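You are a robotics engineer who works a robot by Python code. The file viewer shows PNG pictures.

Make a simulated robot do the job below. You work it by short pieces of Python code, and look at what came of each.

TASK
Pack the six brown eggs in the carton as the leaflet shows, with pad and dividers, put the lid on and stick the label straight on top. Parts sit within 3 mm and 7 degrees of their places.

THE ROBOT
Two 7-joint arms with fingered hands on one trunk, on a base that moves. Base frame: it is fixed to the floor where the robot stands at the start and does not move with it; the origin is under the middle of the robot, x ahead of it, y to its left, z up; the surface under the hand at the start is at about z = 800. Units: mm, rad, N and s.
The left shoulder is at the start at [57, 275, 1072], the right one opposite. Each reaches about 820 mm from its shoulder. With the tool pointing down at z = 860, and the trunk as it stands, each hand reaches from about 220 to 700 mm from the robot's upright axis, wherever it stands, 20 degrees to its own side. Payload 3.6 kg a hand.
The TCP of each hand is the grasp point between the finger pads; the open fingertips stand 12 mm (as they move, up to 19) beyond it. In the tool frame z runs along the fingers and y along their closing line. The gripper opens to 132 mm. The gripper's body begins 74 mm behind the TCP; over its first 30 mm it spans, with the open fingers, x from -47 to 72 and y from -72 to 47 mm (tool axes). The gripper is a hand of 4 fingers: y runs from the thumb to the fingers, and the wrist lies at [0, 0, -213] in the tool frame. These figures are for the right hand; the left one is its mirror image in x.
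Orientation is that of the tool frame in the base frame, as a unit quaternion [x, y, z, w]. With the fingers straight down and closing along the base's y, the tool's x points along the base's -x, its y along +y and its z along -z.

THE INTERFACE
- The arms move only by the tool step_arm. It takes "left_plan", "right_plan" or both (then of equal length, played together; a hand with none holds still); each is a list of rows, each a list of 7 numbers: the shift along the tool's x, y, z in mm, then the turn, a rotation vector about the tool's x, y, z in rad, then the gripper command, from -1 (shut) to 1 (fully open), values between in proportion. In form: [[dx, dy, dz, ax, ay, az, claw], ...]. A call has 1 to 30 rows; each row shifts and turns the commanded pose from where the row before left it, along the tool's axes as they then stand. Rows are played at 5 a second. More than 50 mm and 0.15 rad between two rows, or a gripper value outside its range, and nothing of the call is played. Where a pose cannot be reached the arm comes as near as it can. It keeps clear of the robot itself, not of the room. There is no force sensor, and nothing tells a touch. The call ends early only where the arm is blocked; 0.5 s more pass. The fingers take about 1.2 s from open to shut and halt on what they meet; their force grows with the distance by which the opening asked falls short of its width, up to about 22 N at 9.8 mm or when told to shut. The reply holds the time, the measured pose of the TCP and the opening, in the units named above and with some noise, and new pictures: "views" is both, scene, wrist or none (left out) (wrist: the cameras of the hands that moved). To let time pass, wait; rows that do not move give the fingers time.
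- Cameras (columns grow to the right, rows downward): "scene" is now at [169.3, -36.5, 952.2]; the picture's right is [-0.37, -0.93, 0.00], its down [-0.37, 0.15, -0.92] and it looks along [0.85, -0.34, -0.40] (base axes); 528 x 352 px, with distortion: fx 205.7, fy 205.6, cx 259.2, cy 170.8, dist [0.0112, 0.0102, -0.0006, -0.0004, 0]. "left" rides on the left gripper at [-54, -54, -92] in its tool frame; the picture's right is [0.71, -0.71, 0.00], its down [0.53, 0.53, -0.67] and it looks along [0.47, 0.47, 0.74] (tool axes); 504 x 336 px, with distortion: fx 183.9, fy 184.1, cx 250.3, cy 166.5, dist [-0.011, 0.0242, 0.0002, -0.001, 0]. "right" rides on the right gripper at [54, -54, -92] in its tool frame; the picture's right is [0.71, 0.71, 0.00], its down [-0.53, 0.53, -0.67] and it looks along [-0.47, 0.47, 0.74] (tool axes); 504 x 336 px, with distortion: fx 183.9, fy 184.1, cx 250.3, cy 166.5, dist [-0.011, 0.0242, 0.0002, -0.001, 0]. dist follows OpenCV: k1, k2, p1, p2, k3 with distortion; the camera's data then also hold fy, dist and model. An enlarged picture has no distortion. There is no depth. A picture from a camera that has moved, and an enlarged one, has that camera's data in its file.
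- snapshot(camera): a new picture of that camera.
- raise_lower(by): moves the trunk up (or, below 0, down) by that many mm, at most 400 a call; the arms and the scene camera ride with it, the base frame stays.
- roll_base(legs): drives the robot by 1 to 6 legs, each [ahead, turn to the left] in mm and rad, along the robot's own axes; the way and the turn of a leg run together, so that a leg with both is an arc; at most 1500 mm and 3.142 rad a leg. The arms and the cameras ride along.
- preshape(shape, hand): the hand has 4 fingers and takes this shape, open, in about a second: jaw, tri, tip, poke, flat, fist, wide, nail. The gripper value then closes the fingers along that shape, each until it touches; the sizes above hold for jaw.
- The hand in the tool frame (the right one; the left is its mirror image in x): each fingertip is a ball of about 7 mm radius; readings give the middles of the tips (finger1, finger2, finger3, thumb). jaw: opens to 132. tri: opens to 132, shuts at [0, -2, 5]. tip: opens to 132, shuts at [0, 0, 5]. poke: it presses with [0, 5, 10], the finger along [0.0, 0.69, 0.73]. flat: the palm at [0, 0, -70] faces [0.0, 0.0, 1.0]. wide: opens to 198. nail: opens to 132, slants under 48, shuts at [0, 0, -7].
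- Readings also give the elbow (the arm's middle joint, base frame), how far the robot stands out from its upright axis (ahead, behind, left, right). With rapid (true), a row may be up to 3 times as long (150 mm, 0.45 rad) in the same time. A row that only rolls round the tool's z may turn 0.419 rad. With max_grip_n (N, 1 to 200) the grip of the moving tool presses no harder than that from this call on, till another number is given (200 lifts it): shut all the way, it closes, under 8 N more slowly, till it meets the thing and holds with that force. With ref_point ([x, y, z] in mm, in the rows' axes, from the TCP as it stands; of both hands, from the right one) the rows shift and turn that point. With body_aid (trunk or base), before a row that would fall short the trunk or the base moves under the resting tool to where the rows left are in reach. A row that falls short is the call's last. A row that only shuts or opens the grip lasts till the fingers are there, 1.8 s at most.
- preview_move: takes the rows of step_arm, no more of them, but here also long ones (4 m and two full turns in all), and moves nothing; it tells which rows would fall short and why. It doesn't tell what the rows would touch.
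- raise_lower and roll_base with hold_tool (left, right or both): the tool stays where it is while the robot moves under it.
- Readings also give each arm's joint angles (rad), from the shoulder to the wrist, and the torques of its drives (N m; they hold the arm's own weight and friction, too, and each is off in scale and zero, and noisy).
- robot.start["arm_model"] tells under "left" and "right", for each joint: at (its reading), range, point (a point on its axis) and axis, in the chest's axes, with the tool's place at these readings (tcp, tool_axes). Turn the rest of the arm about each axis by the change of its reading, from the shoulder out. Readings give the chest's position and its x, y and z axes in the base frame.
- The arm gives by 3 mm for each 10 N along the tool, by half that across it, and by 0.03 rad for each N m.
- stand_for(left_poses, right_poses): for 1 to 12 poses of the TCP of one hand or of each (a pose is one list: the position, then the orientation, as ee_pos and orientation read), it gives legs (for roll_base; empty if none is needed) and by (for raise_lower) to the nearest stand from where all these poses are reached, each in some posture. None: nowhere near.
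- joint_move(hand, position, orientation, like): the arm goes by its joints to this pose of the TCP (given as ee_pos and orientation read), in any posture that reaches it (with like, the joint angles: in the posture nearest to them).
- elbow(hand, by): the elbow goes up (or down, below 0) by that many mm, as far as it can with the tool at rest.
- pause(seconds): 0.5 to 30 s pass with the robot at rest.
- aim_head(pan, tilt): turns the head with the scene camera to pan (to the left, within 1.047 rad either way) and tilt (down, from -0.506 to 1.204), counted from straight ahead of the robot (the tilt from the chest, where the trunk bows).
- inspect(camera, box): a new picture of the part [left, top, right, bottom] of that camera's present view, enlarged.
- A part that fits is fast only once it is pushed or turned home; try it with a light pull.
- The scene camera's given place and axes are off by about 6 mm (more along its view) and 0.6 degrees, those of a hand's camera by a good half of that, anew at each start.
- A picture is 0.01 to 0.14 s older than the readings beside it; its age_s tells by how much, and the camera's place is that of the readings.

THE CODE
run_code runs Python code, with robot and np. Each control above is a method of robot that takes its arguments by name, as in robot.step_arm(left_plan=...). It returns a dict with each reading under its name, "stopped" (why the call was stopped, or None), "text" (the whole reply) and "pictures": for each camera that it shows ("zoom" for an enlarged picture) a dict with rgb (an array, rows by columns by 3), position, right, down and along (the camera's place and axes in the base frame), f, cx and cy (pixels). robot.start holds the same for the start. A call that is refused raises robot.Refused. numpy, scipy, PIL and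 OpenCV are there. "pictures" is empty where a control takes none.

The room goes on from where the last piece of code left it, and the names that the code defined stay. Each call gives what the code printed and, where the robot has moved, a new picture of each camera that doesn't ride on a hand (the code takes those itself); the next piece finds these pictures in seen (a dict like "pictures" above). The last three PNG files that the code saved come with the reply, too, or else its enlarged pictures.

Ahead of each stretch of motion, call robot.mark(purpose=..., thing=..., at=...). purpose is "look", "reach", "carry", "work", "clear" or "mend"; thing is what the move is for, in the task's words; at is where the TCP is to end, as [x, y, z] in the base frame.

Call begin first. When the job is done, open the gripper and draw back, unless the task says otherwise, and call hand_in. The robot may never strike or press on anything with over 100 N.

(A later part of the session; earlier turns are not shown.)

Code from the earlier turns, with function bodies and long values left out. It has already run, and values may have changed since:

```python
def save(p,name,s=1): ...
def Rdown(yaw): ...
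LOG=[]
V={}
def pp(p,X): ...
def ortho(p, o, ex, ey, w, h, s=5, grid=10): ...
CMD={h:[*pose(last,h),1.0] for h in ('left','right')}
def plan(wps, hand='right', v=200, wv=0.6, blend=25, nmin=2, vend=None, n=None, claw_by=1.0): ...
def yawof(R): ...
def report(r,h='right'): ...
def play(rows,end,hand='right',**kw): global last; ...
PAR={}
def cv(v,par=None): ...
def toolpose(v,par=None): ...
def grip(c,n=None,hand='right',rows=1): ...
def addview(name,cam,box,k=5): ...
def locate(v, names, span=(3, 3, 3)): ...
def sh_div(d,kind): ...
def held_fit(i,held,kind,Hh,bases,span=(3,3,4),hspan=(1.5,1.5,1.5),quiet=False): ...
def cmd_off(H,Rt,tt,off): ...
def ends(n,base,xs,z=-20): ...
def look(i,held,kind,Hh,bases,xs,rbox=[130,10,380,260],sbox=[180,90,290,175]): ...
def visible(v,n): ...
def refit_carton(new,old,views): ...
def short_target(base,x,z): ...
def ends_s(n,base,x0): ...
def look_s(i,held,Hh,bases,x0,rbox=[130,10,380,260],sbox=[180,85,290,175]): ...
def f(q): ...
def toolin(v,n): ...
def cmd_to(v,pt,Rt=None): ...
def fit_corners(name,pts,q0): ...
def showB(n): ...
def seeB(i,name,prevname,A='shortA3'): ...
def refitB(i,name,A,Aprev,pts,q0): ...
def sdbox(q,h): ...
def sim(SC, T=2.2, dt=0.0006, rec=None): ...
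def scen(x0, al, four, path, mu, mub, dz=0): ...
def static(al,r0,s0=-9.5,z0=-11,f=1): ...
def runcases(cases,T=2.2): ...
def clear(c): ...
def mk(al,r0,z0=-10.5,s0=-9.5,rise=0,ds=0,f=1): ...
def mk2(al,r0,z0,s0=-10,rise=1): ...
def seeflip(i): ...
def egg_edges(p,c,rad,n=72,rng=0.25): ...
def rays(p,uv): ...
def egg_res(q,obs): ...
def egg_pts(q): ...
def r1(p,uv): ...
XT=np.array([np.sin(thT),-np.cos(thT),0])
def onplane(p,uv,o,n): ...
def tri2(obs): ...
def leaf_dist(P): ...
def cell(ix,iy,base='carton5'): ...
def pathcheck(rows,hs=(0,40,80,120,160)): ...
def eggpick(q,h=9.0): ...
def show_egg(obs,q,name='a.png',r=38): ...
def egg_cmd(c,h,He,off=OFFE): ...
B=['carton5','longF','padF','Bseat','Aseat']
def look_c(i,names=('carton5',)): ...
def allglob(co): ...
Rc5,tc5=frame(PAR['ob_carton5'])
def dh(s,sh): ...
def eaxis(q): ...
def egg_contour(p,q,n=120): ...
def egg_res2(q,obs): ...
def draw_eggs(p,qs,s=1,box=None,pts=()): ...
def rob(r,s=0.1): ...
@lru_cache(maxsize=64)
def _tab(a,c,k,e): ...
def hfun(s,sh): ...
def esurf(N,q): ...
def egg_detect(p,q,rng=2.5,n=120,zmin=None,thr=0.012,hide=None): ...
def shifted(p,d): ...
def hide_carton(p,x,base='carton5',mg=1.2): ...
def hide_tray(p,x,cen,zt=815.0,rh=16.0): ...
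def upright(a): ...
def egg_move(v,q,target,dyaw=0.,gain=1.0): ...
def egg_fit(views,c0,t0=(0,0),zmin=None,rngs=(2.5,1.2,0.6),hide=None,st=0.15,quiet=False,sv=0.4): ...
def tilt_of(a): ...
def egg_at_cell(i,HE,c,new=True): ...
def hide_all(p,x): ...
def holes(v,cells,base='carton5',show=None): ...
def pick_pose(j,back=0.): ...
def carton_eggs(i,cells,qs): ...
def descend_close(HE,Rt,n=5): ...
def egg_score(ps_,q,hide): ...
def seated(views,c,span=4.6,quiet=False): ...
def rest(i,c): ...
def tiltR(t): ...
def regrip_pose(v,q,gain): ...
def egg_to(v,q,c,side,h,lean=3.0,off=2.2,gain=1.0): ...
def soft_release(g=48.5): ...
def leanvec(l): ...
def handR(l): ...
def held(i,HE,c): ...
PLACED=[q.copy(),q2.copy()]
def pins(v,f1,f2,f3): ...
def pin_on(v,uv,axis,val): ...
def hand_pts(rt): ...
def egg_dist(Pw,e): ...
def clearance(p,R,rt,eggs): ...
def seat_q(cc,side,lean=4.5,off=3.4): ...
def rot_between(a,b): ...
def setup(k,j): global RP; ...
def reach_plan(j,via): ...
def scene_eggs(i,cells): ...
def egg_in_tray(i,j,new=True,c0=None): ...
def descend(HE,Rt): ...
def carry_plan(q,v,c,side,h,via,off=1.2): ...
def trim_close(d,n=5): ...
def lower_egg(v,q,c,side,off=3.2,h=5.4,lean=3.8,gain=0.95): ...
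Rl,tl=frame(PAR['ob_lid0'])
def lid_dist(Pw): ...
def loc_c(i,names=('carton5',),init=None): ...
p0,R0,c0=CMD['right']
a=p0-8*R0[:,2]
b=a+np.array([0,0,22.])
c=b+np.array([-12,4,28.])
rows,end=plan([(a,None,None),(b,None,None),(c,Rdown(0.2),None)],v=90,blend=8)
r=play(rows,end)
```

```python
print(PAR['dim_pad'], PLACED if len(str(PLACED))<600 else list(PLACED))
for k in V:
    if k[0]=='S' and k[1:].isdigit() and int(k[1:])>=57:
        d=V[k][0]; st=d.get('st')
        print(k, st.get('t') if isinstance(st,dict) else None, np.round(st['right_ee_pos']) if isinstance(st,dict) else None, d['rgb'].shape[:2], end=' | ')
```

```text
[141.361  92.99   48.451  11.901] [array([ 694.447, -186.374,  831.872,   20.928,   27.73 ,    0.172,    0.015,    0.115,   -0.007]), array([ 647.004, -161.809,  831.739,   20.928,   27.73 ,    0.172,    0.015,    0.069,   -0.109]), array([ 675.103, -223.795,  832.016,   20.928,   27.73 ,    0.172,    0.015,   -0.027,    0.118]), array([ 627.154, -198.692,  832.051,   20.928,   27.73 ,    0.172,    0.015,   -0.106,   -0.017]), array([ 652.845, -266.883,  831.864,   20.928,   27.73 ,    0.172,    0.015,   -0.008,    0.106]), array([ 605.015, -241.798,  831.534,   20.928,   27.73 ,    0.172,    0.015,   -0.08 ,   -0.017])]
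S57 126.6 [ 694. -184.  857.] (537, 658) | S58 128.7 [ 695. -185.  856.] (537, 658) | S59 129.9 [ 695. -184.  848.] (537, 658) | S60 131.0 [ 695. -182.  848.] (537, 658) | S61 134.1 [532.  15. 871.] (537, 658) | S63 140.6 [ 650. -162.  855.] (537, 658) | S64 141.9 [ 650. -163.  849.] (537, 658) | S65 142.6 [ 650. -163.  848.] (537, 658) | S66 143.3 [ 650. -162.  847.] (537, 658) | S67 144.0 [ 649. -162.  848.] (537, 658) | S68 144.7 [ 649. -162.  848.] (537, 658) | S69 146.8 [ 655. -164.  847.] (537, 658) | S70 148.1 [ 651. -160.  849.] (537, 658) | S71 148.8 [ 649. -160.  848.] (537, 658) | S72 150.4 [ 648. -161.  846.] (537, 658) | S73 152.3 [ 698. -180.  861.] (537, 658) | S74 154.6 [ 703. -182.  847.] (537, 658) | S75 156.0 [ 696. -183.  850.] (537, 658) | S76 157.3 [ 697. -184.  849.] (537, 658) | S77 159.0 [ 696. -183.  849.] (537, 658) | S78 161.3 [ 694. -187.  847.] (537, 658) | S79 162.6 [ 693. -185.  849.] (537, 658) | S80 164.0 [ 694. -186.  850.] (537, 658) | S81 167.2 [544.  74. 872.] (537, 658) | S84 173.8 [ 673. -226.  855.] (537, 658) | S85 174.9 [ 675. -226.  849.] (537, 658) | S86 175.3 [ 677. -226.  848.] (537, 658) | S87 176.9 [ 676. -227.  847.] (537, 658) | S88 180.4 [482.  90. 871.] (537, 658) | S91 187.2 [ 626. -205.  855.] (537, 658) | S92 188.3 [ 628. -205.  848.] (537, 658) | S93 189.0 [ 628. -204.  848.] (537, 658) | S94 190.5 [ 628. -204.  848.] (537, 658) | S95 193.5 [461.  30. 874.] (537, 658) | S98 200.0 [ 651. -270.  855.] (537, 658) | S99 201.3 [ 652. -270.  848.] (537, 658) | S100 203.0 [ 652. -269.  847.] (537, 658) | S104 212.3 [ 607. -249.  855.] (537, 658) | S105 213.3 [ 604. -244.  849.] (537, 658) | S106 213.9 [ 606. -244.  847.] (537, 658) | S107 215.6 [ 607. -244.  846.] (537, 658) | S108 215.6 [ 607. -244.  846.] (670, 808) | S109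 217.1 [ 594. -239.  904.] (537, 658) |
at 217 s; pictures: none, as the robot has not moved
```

```python
from PIL import Image, ImageDraw
ims=[]
for k in ['S81','S88','S95','S109']:
    v=cv(k); ims.append(np.asarray(ortho(v,tc5+Rc5@np.array([-48,0,5.6]),Rc5[:,0],Rc5[:,1],80,150,4,0)) if False else v['rgb'][150:450,100:380])
Image.fromarray(np.hstack(ims).astype(np.uint8)).resize((280*4*3//2,450),Image.LANCZOS).save('a.png')
for k in ['S81','S88','S95','S109']:
    print(k)
    for c in [cell(-1,-1),cell(-1,1)]:
        try: seated([k],c)
        except Exception as e: print(e)
```

```text
S81
egg [ 647.74 -162.03  831.1 ] tilt deg [ 4.3 -5.3] +- [0.4 0.8] n [101] med [0.047] dv []
   centre in cell [ 3.16 -0.95  4.68] lean (carton axes) deg [ 6.3 -2.7] total 6.8 tip curvature centre [0.86 0.03] mid [ 2.67 -0.74]
egg [ 694.33 -186.5   832.05] tilt deg [6.1 0.9] +- [0.7 1.2] n [95] med [0.006] dv []
   centre in cell [3.42 3.23 5.64] lean (carton axes) deg [5.  3.6] total 6.1 tip curvature centre [1.59 1.93] mid [3.03 2.95]
S88
egg [ 647.73 -162.26  830.93] tilt deg [ 5.  -5.9] +- [0.4 0.8] n [101] med [0.05] dv []
   centre in cell [ 3.36 -0.86  4.52] lean (carton axes) deg [ 7.2 -2.9] total 7.8 tip curvature centre [0.73 0.21] mid [ 2.8  -0.63]
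egg [ 694.92 -186.84  831.72] tilt deg [7.2 2.1] +- [0.7 1.4] n [94] med [0.043] dv []
   centre in cell [3.45 3.91 5.31] lean (carton axes) deg [5.4 5.2] total 7.5 tip curvature centre [1.46 2.02] mid [3.02 3.5 ]
S95
egg [ 647.21 -162.09  830.92] tilt deg [ 5.2 -6.7] +- [0.4 0.9] n [74] med [0.048] dv []
   centre in cell [ 3.45 -1.4   4.5 ] lean (carton axes) deg [ 7.7 -3.5] total 8.5 tip curvature centre [ 0.63 -0.12] mid [ 2.85 -1.13]
egg [ 689.05 -183.94  834.21] tilt deg [  1.4 -11.7] +- [2.8 2.5] n [14] med [0.047] dv []
   centre in cell [ 3.58 -2.64  7.79] lean (carton axes) deg [ 6.5 -9.7] total 11.8 tip curvature centre [1.18 0.91] mid [ 3.07 -1.88]
S109
egg [ 646.7  -161.85  831.01] tilt deg [ 5.  -7.7] +- [0.4 0.8] n [100] med [0.048] dv []
   centre in cell [ 3.47 -1.96  4.59] lean (carton axes) deg [ 7.9 -4.6] total 9.2 tip curvature centre [ 0.57 -0.29] mid [ 2.85 -1.61]
egg [ 695.21 -187.55  831.26] tilt deg [11.3  2.9] +- [0.8 1.4] n [93] med [0.045] dv []
   centre in cell [3.95 4.49 4.85] lean (carton axes) deg [8.7 7.7] total 11.7 tip curvature centre [0.77 1.65] mid [3.27 3.88]
at 217 s; pictures: a.png
```

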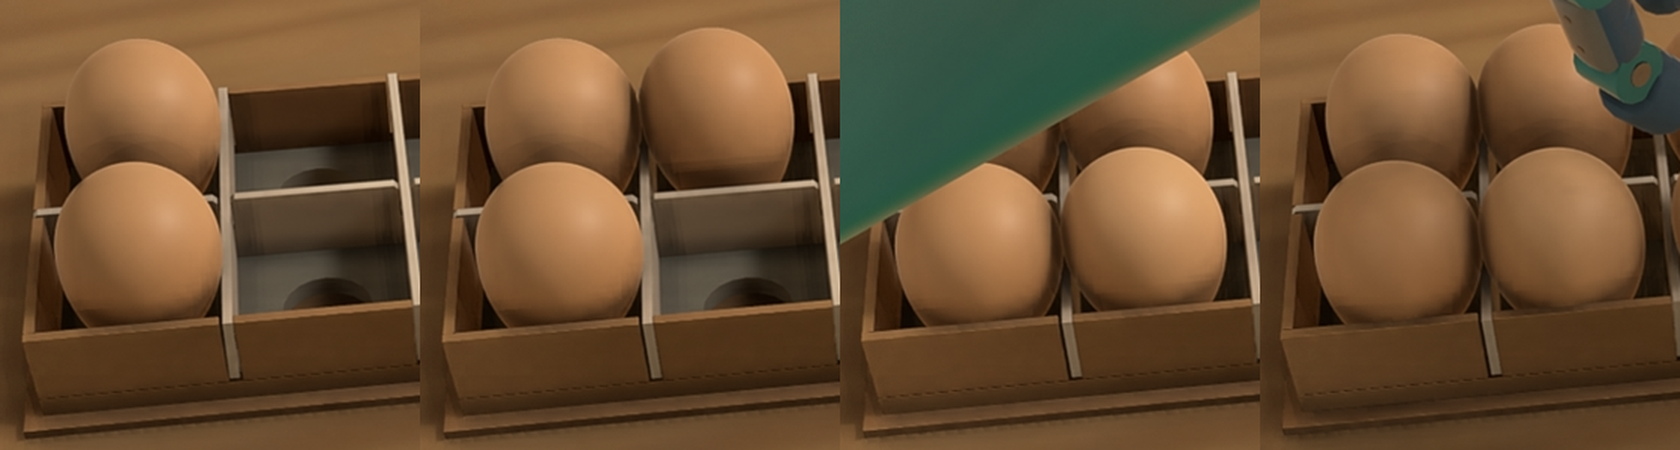

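```python
from scipy.ndimage import map_coordinates, gaussian_filter1d
from scipy.optimize import least_squares
from scipy.spatial.transform import Rotation as Rot_
def Rth(th):
    return np.array([[np.sin(th),np.cos(th),0],[-np.cos(th),np.sin(th),0],[0,0,1.]])
def thof(R): return float(np.arctan2(R[1,1],R[0,1]))
def box_edges():
    E=[]
    for ax in range(3):
        o=[i for i in range(3) if i!=ax]
        for s0 in (-1,1):
            for s1 in (-1,1):
                a=np.zeros(3);a[o[0]]=s0;a[o[1]]=s1;b=a.copy();a[ax]=-1;b[ax]=1
                E.append((a,b,(o[0],s0),(o[1],s1)))
    return E
BE=box_edges()
def bpt(u,R,t,D):  # u in [-1,1]^3, origin at the middle of the top
    u=np.atleast_2d(u); return (np.c_[u[:,0]*D[0]/2,u[:,1]*D[1]/2,(u[:,2]-1)*D[2]/2])@R.T+t
def proj_(c,Xw):
    d=np.atleast_2d(Xw)-c['position']; z=d@c['along']
    return np.c_[c['cx']+c['f']*(d@c['right'])/z, c['cy']+c['f']*(d@c['down'])/z],z
def prof_(img,uv,nn,tt,ss,w=2):
    out=0
    for k in np.arange(-w,w+0.1,1):
        q=uv[None]+ss[:,None]*nn[None]+k*tt[None]
        out=out+np.stack([map_coordinates(img[...,ch],[q[:,1],q[:,0]],order=1,mode='nearest') for ch in range(3)],1)
    return out/(2*w+1)
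def isgreen(c): return (c[1]-c[0]>0.10*c[1]) and (c[1]-c[2]>0.25*c[1]) and c[0]>0.45*c[1] and c[1]>12
def lid_detect(c,R,t,D,rng=8,n=40,inner=True):
    img=c['rgb'].astype(float); H,W=img.shape[:2]; out=[]
    pc=R.T@(c['position']-t)+np.array([0,0,D[2]/2])
    vis=lambda f: pc[f[0]]*f[1]>D[f[0]]/2
    ss=np.arange(-rng-4,rng+4.01,0.25)
    for ei,(a,b,f0,f1) in enumerate(BE):
        nv=int(vis(f0))+int(vis(f1))
        if nv==0 or (nv==2 and not inner): continue
        for s in np.linspace(0.04,0.96,n):
            u=a+(b-a)*s
            uv,z=proj_(c,bpt(np.array([u,u+(b-a)*0.002]),R,t,D))
            if z[0]<20: continue
            tt=uv[1]-uv[0]; tt/=np.linalg.norm(tt); nn=np.array([-tt[1],tt[0]]); uv=uv[0]
            if not(rng+12<uv[0]<W-rng-12 and rng+12<uv[1]<H-rng-12): continue
            ui,_=proj_(c,bpt(u*0.98,R,t,D))
            if (ui[0]-uv)@nn>0: nn=-nn   # nn points outward
            pr=prof_(img,uv,nn,tt,ss)
            g=np.linalg.norm(gaussian_filter1d(pr,3,axis=0,order=1),axis=1)*4
            if nv==1:
                f=(pr[:,1]-pr[:,0])/(pr.sum(1)+15); gf=-gaussian_filter1d(f,4,order=1)*4
                gf[np.abs(ss)>rng]=0; k=int(np.argmax(gf))
                if gf[k]<0.012: continue
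                ci=pr[max(k-12,0)]; co=pr[min(k+12,len(ss)-1)]
                if not isgreen(ci) or co[0]<co[1]: continue
                m=np.abs(ss-ss[k])<=1.5; k=int(np.argmax(g*m))
            else:
                g2=g*(np.abs(ss)<=min(rng,3)); k=int(np.argmax(g2))
                if g[k]<1.5 or not isgreen(pr[max(k-12,0)]) or not isgreen(pr[min(k+12,len(ss)-1)]): continue
            if 0<k<len(ss)-1:
                den=g[k-1]-2*g[k]+g[k+1]; off=np.clip(0.5*(g[k-1]-g[k+1])/den,-1,1) if den<0 else 0
                out.append((ei,uv+nn*(ss[k]+0.25*off),1.0 if nv==1 else 0.4))
    return out
def lid_res(c,det,R,t,D):
    if not det: return np.zeros(0)
    ei=np.array([d[0] for d in det]); uv=np.array([d[1] for d in det]); w=np.array([d[2] for d in det])
    A=bpt(np.array([BE[i][0] for i in ei]),R,t,D)-c['position']; Bq=bpt(np.array([BE[i][1] for i in ei]),R,t,D)-c['position']
    nrm=np.cross(A,Bq); nrm/=np.linalg.norm(nrm,axis=1)[:,None]
    ry=c['along'][None]+((uv[:,0]-c['cx'])/c['f'])[:,None]*c['right'][None]+((uv[:,1]-c['cy'])/c['f'])[:,None]*c['down'][None]
    return w*c['f']*(ry*nrm).sum(1)/np.hypot(nrm@c['right'],nrm@c['down'])
def lidfit(cams,R,t,D,sp=(20,20,20),sr=(0.1,0.1,0.2),sd=(1e-3,1e-3,1e-3),rngs=(10,4,2.5),inner=True,quiet=False,spx=1.5):
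    R0,t0,D0=R.copy(),t.copy(),np.array(D,float); x=np.zeros(9); sg=np.r_[sp,sr,sd]
    un=lambda x:(R0@Rot_.from_rotvec(x[3:6]).as_matrix(),t0+R0@x[:3],D0+x[6:])
    for rg in rngs:
        dets=[lid_detect(c,*un(x),rng=rg,inner=inner and rg<5) for c in cams]
        def f(x):
            rr=np.concatenate([lid_res(c,d,*un(x)) for c,d in zip(cams,dets)])
            sc=0.5 if rg<5 else 2
            rr=np.sign(rr)*sc*np.sqrt(np.log1p((rr/sc)**2))
            return np.r_[rr/spx,x/sg]
        s=least_squares(f,x,x_scale=np.minimum(sg,[1,1,1,.01,.01,.01,1,1,1])); x=s.x
    R,t,D=un(x)
    if not quiet:
        cov=np.linalg.inv(s.jac.T@s.jac)
        print('lid',np.round(t,2),'th %.4f'%thof(R),'up',np.round(R[:2,2],4),'D',np.round(D,2),'sd',np.round(np.sqrt(np.diag(cov))[:3],2),'n',[len(d) for d in dets],'med',[round(float(np.median(np.abs(lid_res(c,d,R,t,D)))),2) if d else None for c,d in zip(cams,dets)])
    global LDET; LDET=dets
    return R,t,D
def lid_draw(c,R,t,D,det=None,name='a.png',s=1):
    im=Image.fromarray(c['rgb'].astype(np.uint8)); im=im.resize((int(im.width*s),int(im.height*s))); d=ImageDraw.Draw(im)
    for a,b,_,_ in BE:
        uv,z=proj_(c,bpt(a[None]+(b-a)[None]*np.linspace(0,1,40)[:,None],R,t,D))
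        for q,zz in zip(uv,z):
            if zz>10: d.ellipse([(q[0]+.5)*s-1,(q[1]+.5)*s-1,(q[0]+.5)*s,(q[1]+.5)*s],fill=(255,255,0))
    for e in det or []:
        q=e[1]; d.ellipse([(q[0]+.5)*s-1.5,(q[1]+.5)*s-1.5,(q[0]+.5)*s+1,(q[1]+.5)*s+1],fill=(255,0,0))
    im.save(name)
c8=cv('S108'); c9=cv('R109')
print(proj_(c8,tl)[0],pp(c8,tl))
DL=np.array([155.3,107.1,62.5])
Ra,ta,Da=lidfit([c8],Rl,tl,DL,sp=(20,20,.01),sr=(1e-4,1e-4,.1),sd=(5,5,5)); lid_draw(c8,Ra,ta,Da,LDET[0],'a.png')
Ra,ta,Da=lidfit([c8,c9],Ra,ta,Da,sp=(20,20,5),sr=(1e-4,1e-4,.1),sd=(5,5,5)); lid_draw(c9,Ra,ta,Da,LDET[1],'b.png',0.7)
```

```text
[[397.183 264.477]] [397.183 264.477]
lid [ 430.95 -167.33  859.76] th -0.2675 up [ 0. -0.] D [155.66 107.22  61.78] sd [0.05 0.06 0.01] n [280] med [0.05]
lid [ 430.91 -167.29  859.83] th -0.2678 up [0. 0.] D [155.62 107.23  61.65] sd [0.05 0.04 0.1 ] n [280, 97] med [0.08, 0.35]
at 217 s; pictures: a.png, b.png
```

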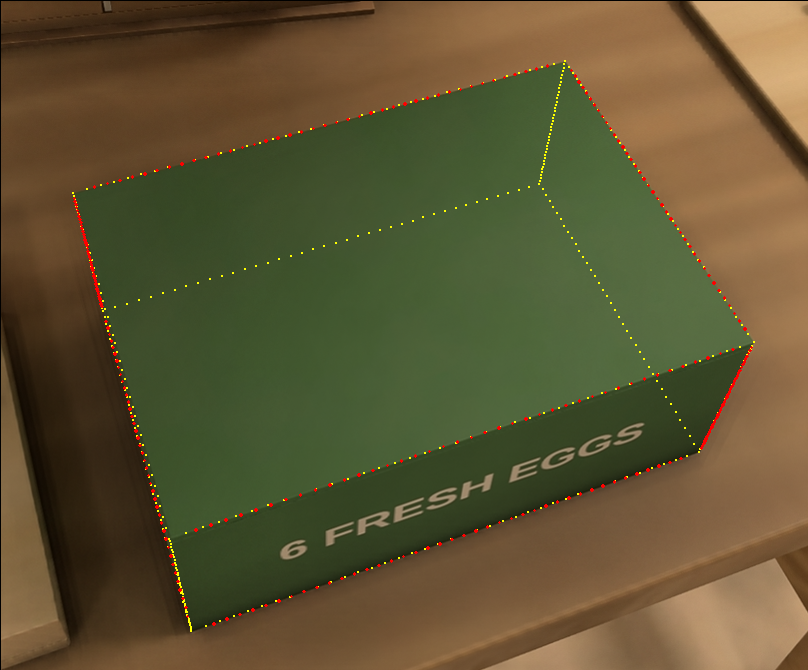

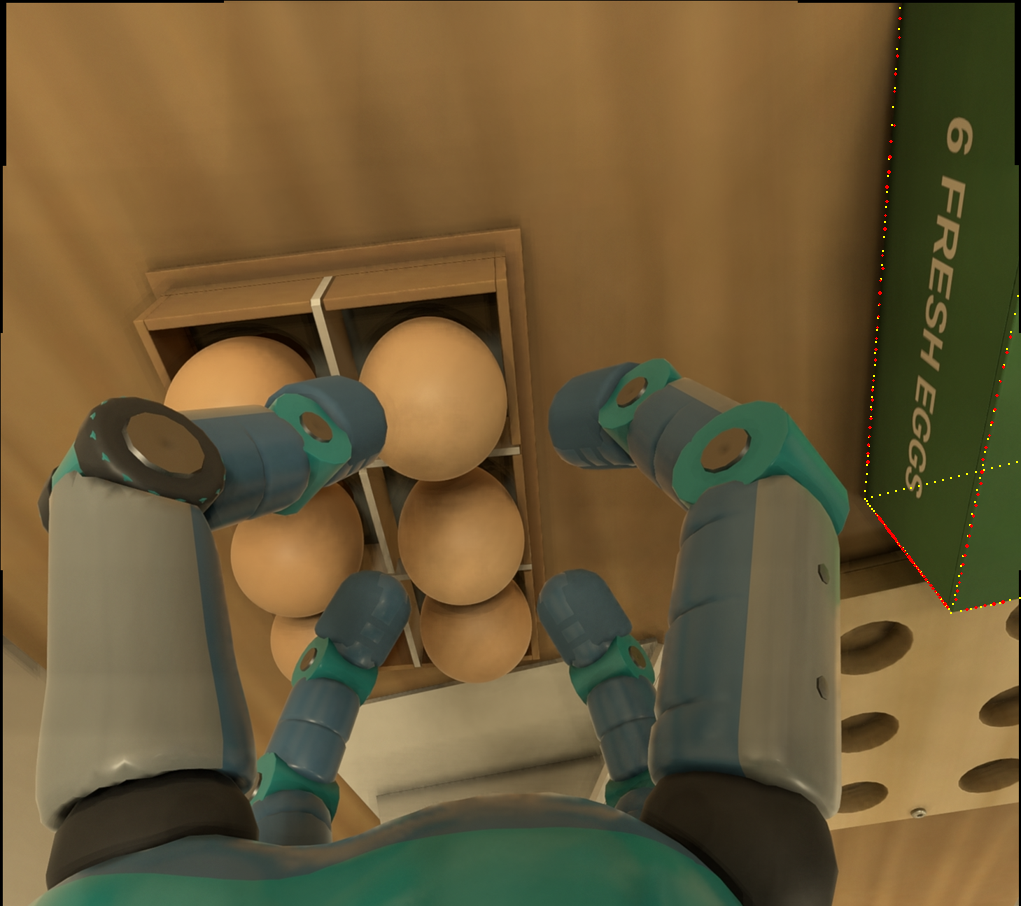

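```python
Rl,tl,DL=Ra,ta,Da
print(type(LOG),len(LOG), type(LOG[0]), (LOG[0].keys() if isinstance(LOG[0],dict) else [type(x) for x in LOG[0]]))
def _st(e):
    if isinstance(e,dict): return e
    for x in e:
        if isinstance(x,dict) and 'right_shape' in x: return x
for e in LOG:
    s=_st(e)
    if s and s.get('right_shape') in('tip','tri','nail'): print(s['t'],s['right_shape'],s['right_finger_gap'],s['right_fingertips'])
```

```text
<class 'list'> 119 <class 'dict'> dict_keys(['stopped', 't', 'left_ee_pos', 'left_orientation', 'left_finger_gap', 'left_shape', 'left_fingertips', 'left_joint angles', 'left_joint torques', 'left_elbow', 'right_ee_pos', 'right_orientation', 'right_finger_gap', 'right_shape', 'right_fingertips', 'right_joint angles', 'right_joint torques', 'right_elbow', "right joints allow a turn about the tool's z of", 'trunk travel left (down, up)', 'robot x, y, heading', 'stands out', 'chest position', 'chest axes', 'head pan, tilt'])
69.8 tip 38.6 [[95.7, -0.3, -8.2], [-0.3, 23.8, 5.0], [-93.2, 0.1, -7.0], [-0.2, -29.0, 5.5]]
71.1 tip 30.6 [[95.7, -0.3, -8.2], [-0.6, 22.4, 4.9], [-93.2, 0.1, -7.0], [0.4, -21.7, 5.3]]
72.4 tip 0.0 [[95.6, 0.6, -10.4], [-0.4, 8.2, 7.3], [-93.2, 0.1, -7.0], [-0.1, -7.2, 6.7]]
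75.5 tip 31.8 [[95.7, -0.2, -8.8], [0.1, 23.0, 4.5], [-93.5, -0.2, -6.9], [-0.1, -22.9, 5.4]]
77.4 tip 21.6 [[91.8, 0.0, -6.0], [-0.5, 18.2, 5.5], [-91.9, -0.5, -5.0], [0.4, -18.0, 4.9]]
79.8 tip 23.4 [[91.8, 0.0, -6.0], [-0.2, 17.7, 5.2], [-89.4, -0.1, -4.1], [-0.1, -18.9, 5.0]]
82.0 tip 23.4 [[91.8, 0.0, -6.0], [-0.2, 17.7, 5.2], [-89.4, -0.1, -4.1], [-0.1, -18.9, 5.0]]
83.3 tip 23.3 [[91.8, 0.0, -6.0], [-0.2, 17.7, 5.2], [-89.4, -0.1, -4.1], [-0.1, -18.9, 5.0]]
86.6 tip 3.1 [[84.4, -0.5, 0.3], [0.5, 5.3, 4.4], [-88.0, 0.0, -3.3], [0.1, -7.1, 4.5]]
88.4 tip 2.9 [[81.3, -0.3, 2.2], [0.5, 5.3, 4.4], [-76.1, 0.3, 3.7], [0.1, -6.2, 4.0]]
92.1 tip 2.9 [[81.3, -0.3, 2.2], [-0.1, 3.4, 3.0], [-74.7, -1.3, 4.4], [0.1, -6.2, 4.0]]
93.0 tip 2.9 [[81.3, -0.3, 2.2], [-0.1, 3.4, 3.0], [-74.7, -1.3, 4.4], [0.1, -6.2, 4.0]]
93.5 tip 2.9 [[81.3, -0.3, 2.2], [-0.1, 3.4, 3.0], [-74.7, -1.3, 4.4], [0.1, -6.2, 4.0]]
94.8 tip 2.9 [[81.3, -0.3, 2.2], [-0.1, 3.4, 3.0], [-74.7, -1.3, 4.4], [0.1, -6.2, 4.0]]
96.1 tip 2.9 [[81.3, -0.1, 2.0], [-0.1, 3.4, 3.0], [-74.7, -1.3, 4.4], [0.1, -6.2, 4.0]]
96.9 tip 2.9 [[81.3, -0.1, 2.0], [-0.1, 3.4, 3.0], [-74.7, -1.3, 4.4], [0.1, -6.2, 4.0]]
98.4 tip 23.1 [[94.6, -1.2, -9.0], [0.0, 17.7, 4.8], [-94.3, -0.8, -7.3], [-0.2, -18.8, 5.0]]
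102.9 tip 23.3 [[95.8, 0.5, -9.2], [-0.3, 18.7, 5.2], [-95.6, -0.1, -9.1], [-0.2, -18.8, 5.0]]
103.8 tip 23.3 [[95.8, 0.5, -9.2], [-0.3, 18.7, 5.2], [-95.6, -0.1, -9.1], [-0.2, -18.8, 5.0]]
105.1 tip 0.1 [[94.5, 0.6, -8.2], [0.3, 6.4, 5.4], [-94.9, 0.3, -7.6], [0.0, -5.0, 5.2]]
109.8 tip 0.1 [[75.9, -0.6, 4.2], [0.3, 6.4, 5.4], [-75.0, 0.1, 4.3], [0.0, -5.0, 5.2]]
110.7 tip 0.1 [[75.9, -0.6, 4.2], [0.3, 6.4, 5.4], [-75.0, 0.1, 4.3], [0.0, -5.0, 5.2]]
111.8 tip 0.1 [[75.9, -0.6, 4.2], [0.3, 6.4, 5.4], [-75.0, 0.1, 4.3], [0.0, -5.0, 5.2]]
113.3 tip 0.1 [[75.9, -0.6, 4.2], [0.3, 6.4, 5.4], [-75.0, 0.1, 4.3], [0.0, -5.0, 5.2]]
114.8 tip 24.3 [[95.2, -0.2, -7.9], [-0.1, 18.4, 5.1], [-91.4, -0.1, -5.1], [0.0, -19.1, 4.0]]
116.0 tip 24.6 [[96.5, 0.0, -9.7], [-0.1, 18.4, 5.1], [-96.1, 0.4, -9.2], [0.0, -19.1, 4.0]]
at 217 s; pictures: none, as the robot has not moved
```

```python
yawL=thof(Rl)+np.pi/2
OFF=np.array([-1.8,-0.3,0.8])   # true minus commanded
g=np.array([tl[0],tl[1],tl[2]-9.0])-OFF
p0=CMD['right'][0]
wps=[(np.array([g[0]+25,g[1]-11,905.]),Rdown(yawL-0.12),1.0),(np.array([g[0],g[1],885.]),Rdown(yawL),1.0),(g,Rdown(yawL),1.0)]
rows,end=plan(wps,v=170,wv=0.7,blend=20)
print(len(rows)); print(np.round(rows,2)); print(robot.preview_move(right_plan=[list(map(float,x)) for x in rows])['text'][:600])
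```

```text
13
[[ 5.02  3.6  -0.08 -0.    0.   -0.04 -0.22]
 [11.1   8.68 -0.18 -0.    0.   -0.09 -0.1 ]
 [13.46 12.69 -0.24 -0.    0.   -0.12  0.06]
 [11.84 14.23 -0.24 -0.    0.   -0.12  0.21]
 [10.03 15.56 -0.24 -0.    0.   -0.12  0.37]
 [ 8.07 16.66 -0.24 -0.    0.   -0.12  0.53]
 [ 6.   17.51 -0.24 -0.    0.   -0.12  0.68]
 [ 3.84 18.11 -0.24 -0.    0.   -0.12  0.84]
 [ 1.73 19.34  2.8  -0.    0.   -0.12  1.  ]
 [-0.52 19.6  14.46 -0.   -0.   -0.1   1.  ]
 [-0.84  6.67 17.82  0.    0.   -0.02  1.  ]
 [-0.05  0.31 13.53  0.    0.    0.    1.  ]
 [ 0.    0.    6.13  0.    0.    0.    1.  ]]
every row is in reach
right fingertips at the last pose, as now bent (base frame): [[424.0, -199.0, 846.0], [403.0, -161.0, 846.0], [440.0, -140.0, 846.0], [462.0, -177.0, 846.0]]
at 217 s; pictures: scene
```

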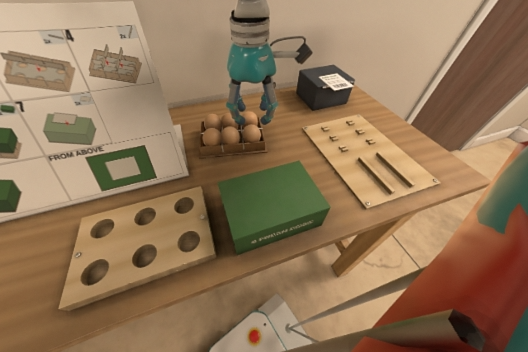

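```python
robot.mark(purpose='reach',thing='lid',at=[float(x) for x in g])
r=robot.preshape(shape='tip',hand='right'); last=r; CMD['right'][2]=1.0
print(r['right_shape'],r['right_fingertips'],r['right_ee_pos'])
rows,end=plan(wps,v=170,wv=0.7,blend=20)
r=play(rows,end,max_grip_n=15)
addview('R110','right',[60,0,450,300],4); save(V['R110'][0],'a.png')
addview('S110','scene',[195,130,350,262],6); save(V['S110'][0],'b.png')
```

```text
tip [[91.9, 0.0, -6.3], [0.2, 71.4, 6.3], [-91.9, -0.3, -5.9], [0.1, -70.4, 6.0]] [593.6, -239.5, 903.7]
t 221.1 stopped None | pos [ 432.1 -167.8  851.8] err [-0.6 -0.8  1.8] roterr [-0.004  0.002 -0.003] gap 131.0
  tips [[96.7, 0.1, -9.9], [0.0, 72.4, 5.2], [-97.4, 0.0, -9.3], [-0.5, -73.1, 4.9]] q [0.864, 0.782, -1.457, 2.145, 0.916, -1.41, -1.286] elbow [409.9, -448.1, 1131.7]
["right joints allow a turn about the tool's z of: [5.061, -2.793]"]
at 221 s; pictures: scene, a.png, b.png
```

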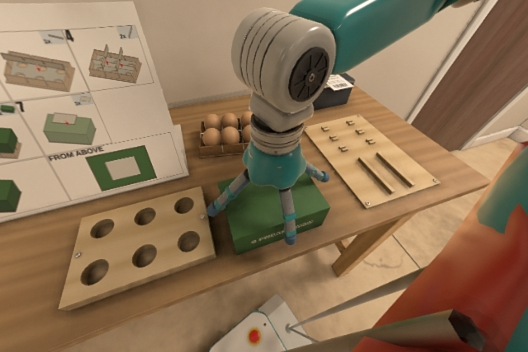

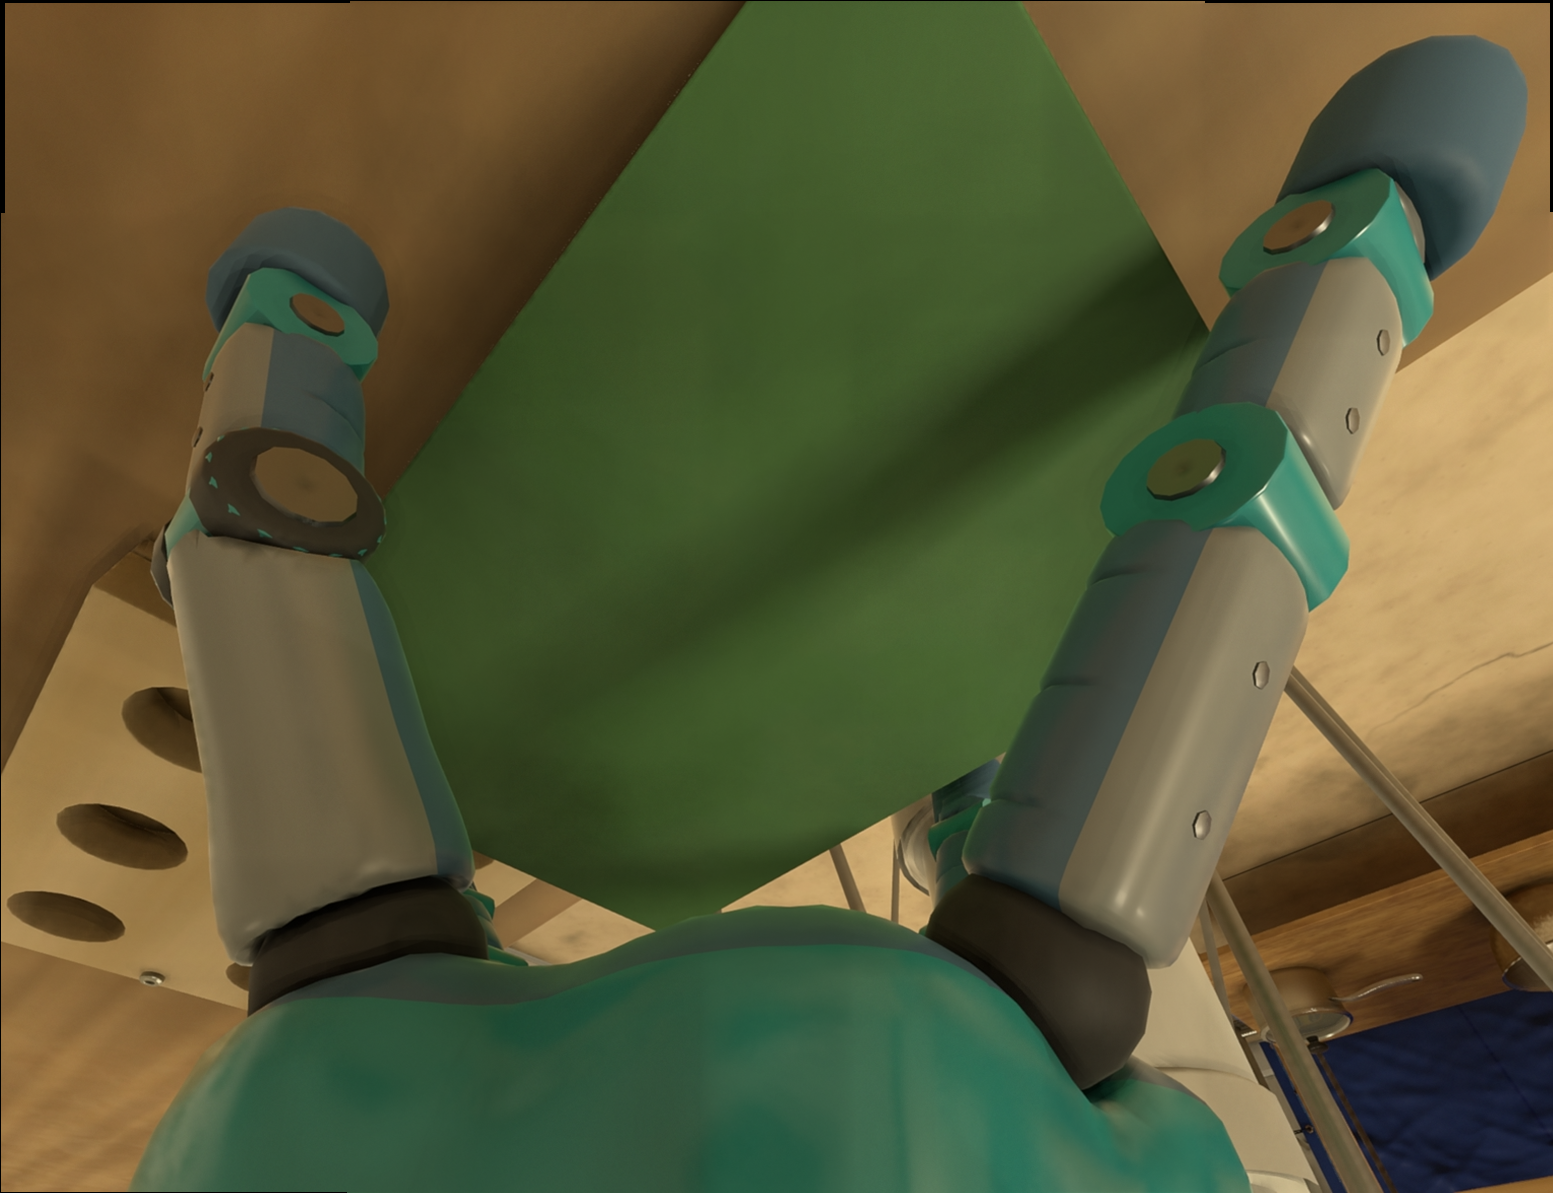

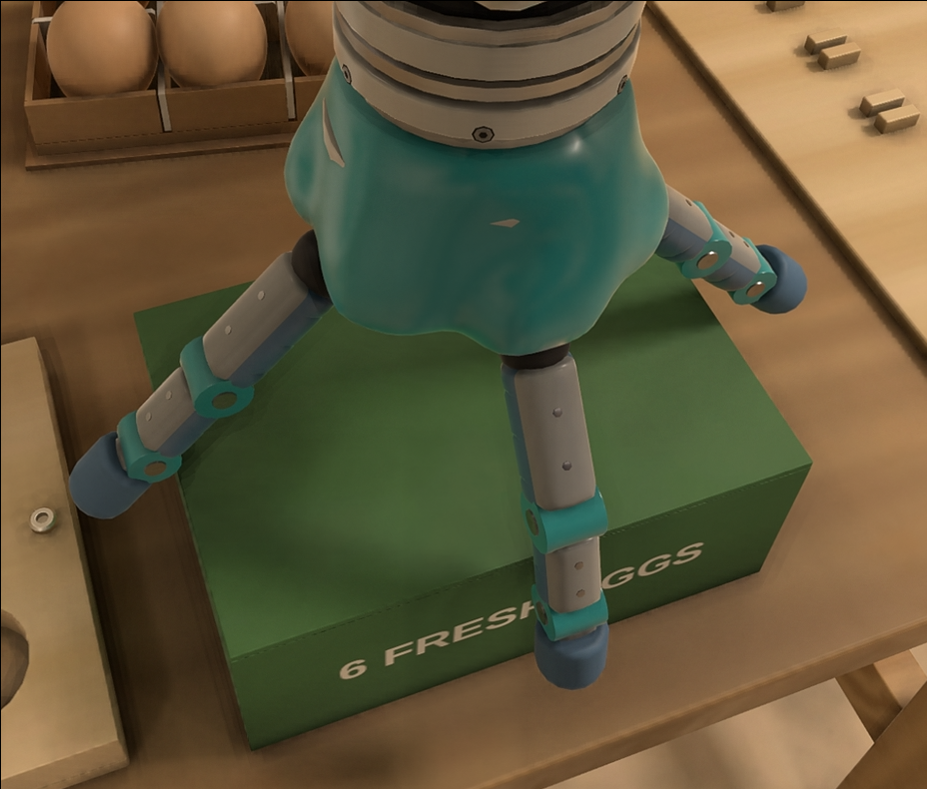

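```python
def lid_inhand(v,R,t,**kw):
    c=cv(v); kw.setdefault('sp',(6,6,4)); kw.setdefault('sr',(.03,.03,.05))
    R1,t1,_=lidfit([c],R,t,DL,**kw); p,Rt=toolpose(v)
    Hh=(Rt.T@R1,Rt.T@(t1-p)); print(' in hand t',np.round(Hh[1],2),'rot',np.round(Rot_.from_matrix(Hh[0]@np.diag([1,-1,-1.])).as_rotvec(),4))
    return Hh,R1,t1
H0,R1,t1=lid_inhand('R110',Rl,tl,rngs=(25,10,4,2.5),inner=False); lid_draw(cv('R110'),R1,t1,DL,LDET[0],'a.png',0.6)
R2,t2,_=lidfit([cv('S110')],Rl,tl,DL,sp=(5,5,.01),sr=(1e-4,1e-4,.05))
print(toolpose('R110')[0])
```

```text
lid [ 431.16 -166.57  859.05] th -0.2666 up [0.001 0.002] D [155.62 107.23  61.65] sd [0.11 0.33 0.19] n [85] med [0.09]
 in hand t [-0.81 -0.36 -6.85] rot [ 0.001 -0.004 -0.004]
lid [ 431.05 -167.16  859.83] th -0.2675 up [0. 0.] D [155.62 107.23  61.65] sd [0.05 0.05 0.01] n [200] med [0.11]
[ 430.571 -167.289  852.209]
at 221 s; pictures: a.png
```

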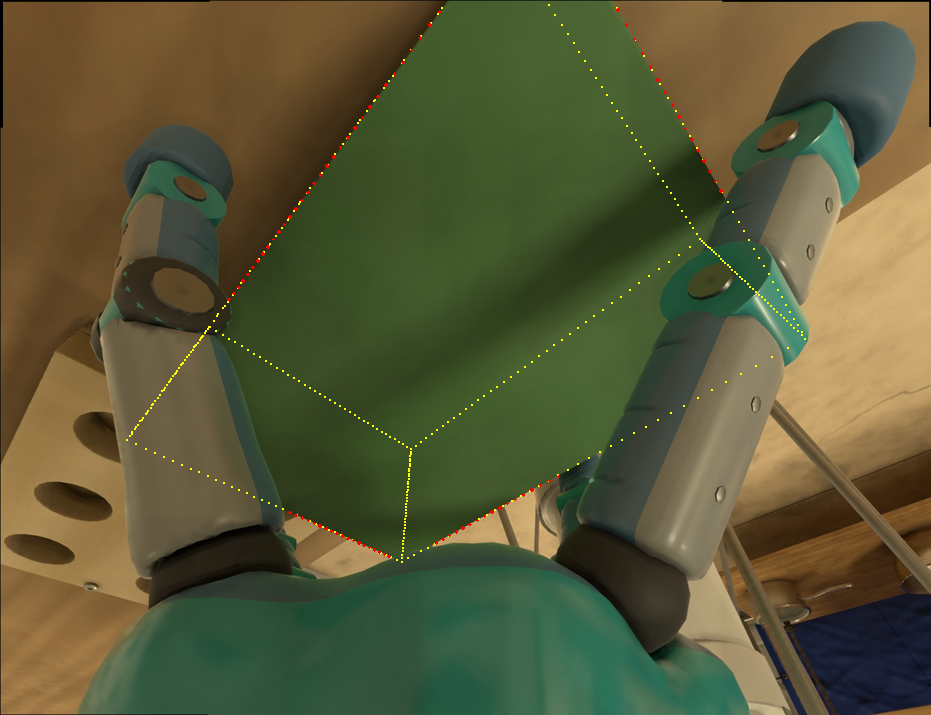

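```python
r=grip(-1,12)
addview('R111','right',[60,0,450,300],4); save(V['R111'][0],'a.png',1)
H0,R1,t1=lid_inhand('R111',Rl,tl,rngs=(25,10,4,2.5),inner=False)
addview('S111','scene',[195,130,350,262],6); save(V['S111'][0],'b.png')
```

```text
t 222.8 stopped None | pos [ 431.9 -168.1  851.6] err [-0.8 -1.1  1.6] roterr [-0.003  0.     0.004] gap 104.6
  tips [[95.4, 0.4, -8.2], [0.7, 57.2, 6.1], [-94.2, 0.2, -7.8], [0.6, -58.6, 6.6]] q [0.866, 0.784, -1.459, 2.145, 0.918, -1.408, -1.295] elbow [409.9, -448.1, 1131.7]
["right joints allow a turn about the tool's z of: [5.061, -2.793]"]
lid [ 432.82 -167.39  860.5 ] th -0.2681 up [-0.002  0.002] D [155.62 107.23  61.65] sd [0.14 0.08 0.31] n [66] med [0.06]
 in hand t [-1.3  -1.11 -7.09] rot [ 0.002 -0.004  0.005]
at 223 s; pictures: scene, a.png, b.png
```

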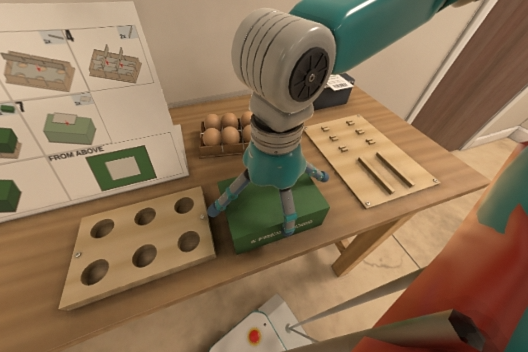

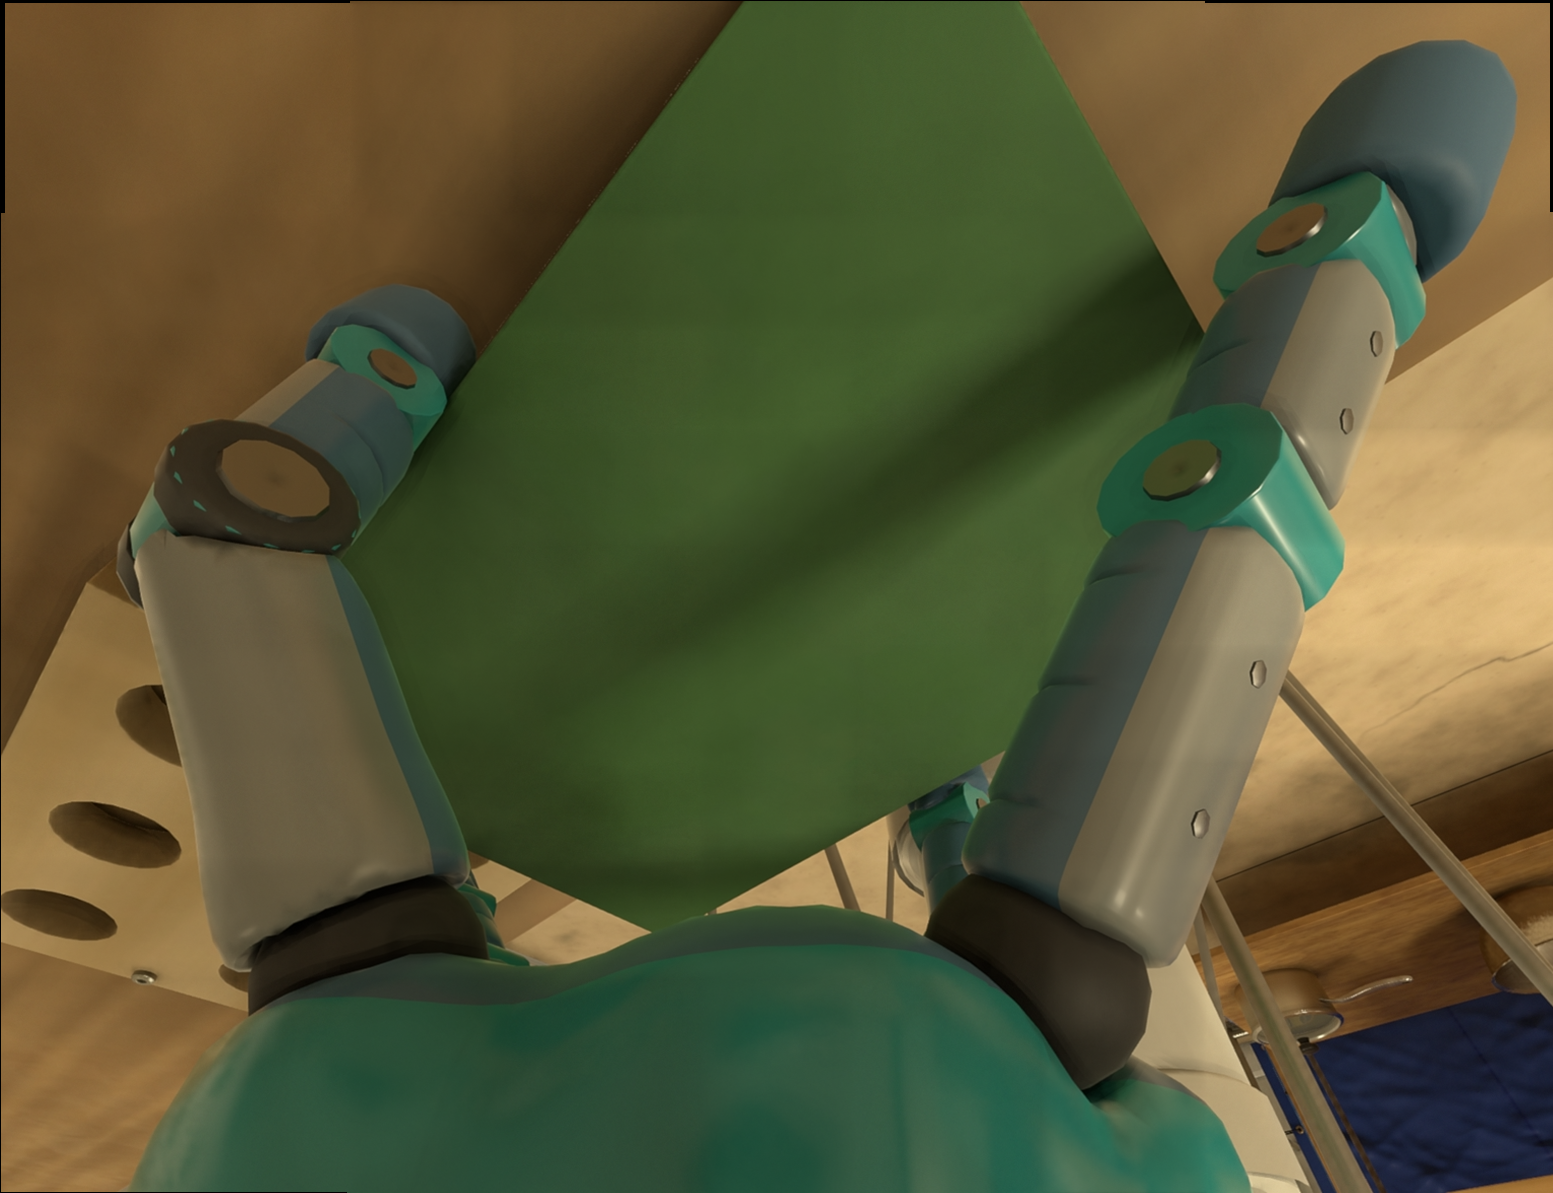

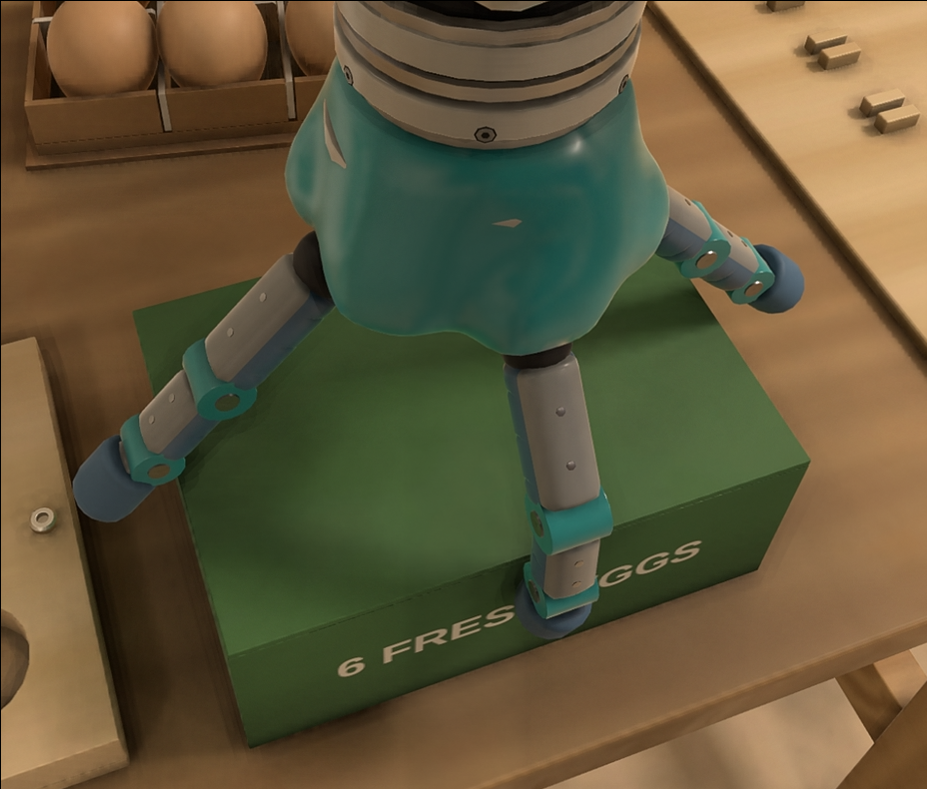

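```python
def tool_for(Hh,Rw,tw):
    Rt=Rw@Hh[0].T; return tw-Rt@Hh[1],Rt
Hn=(np.diag([1,-1,-1.]),np.array([-1.2,-1.0,-7.1]))
top=np.array([tc5[0],tc5[1],865+DL[2]])
pt,Rt=tool_for(Hn,Rc5,top); pt=pt-OFF
p0=CMD['right'][0]
mid=p0+(pt-p0)*0.33+np.r_[XT[:2]*8,0]; mid[2]=pt[2]+2
mid2=p0+(pt-p0)*0.8+np.r_[XT[:2]*8,0]; mid2[2]=pt[2]+2
wps=[(p0+np.array([2,0,30.]),None,None),(mid,Rdown(yawL-0.06),None),(mid2,Rdown(yawof(Rt)+0.02),None),(pt,Rt,None)]
rows,end=plan(wps,v=140,blend=25)
print(len(rows),pt,yawof(Rt)); pv=robot.preview_move(right_plan=[list(map(float,x)) for x in rows])['text']; print(pv[:200])
if 'every row is in reach' in pv:
    robot.mark(purpose='carry',thing='lid',at=[float(pt[0]),float(pt[1]),854.0])
    r=play(rows,end)
    addview('R112','right',[60,0,450,300],4); save(V['R112'][0],'a.png',1)
    addview('S112','scene',[170,60,300,175],6); save(V['S112'][0],'b.png')
```

```text
14 [ 649.588 -214.133  918.753] 1.0921445700123247
every row is in reach
right fingertips at the last pose, as now bent (base frame): [[605.0, -300.0, 928.0], [598.0, -190.0, 914.0], [692.0, -132.0, 927.0], [701.0, -243.0, 913.0]]
t 226.1 stopped None | pos [ 649.2 -216.2  920.8] err [-0.4 -2.1  2. ] roterr [ 0.     0.    -0.001] gap 102.1
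  tips [[88.1, -0.1, -2.1], [0.7, 57.2, 6.1], [-88.0, 0.0, -3.3], [0.3, -57.4, 6.4]] q [1.105, 0.766, -1.241, 1.484, 1.325, -1.389, -1.733] elbow [459.2, -426.8, 1195.4]
["right joints allow a turn about the tool's z of: [5.236, -1.222]"]
at 226 s; pictures: scene, a.png, b.png
```

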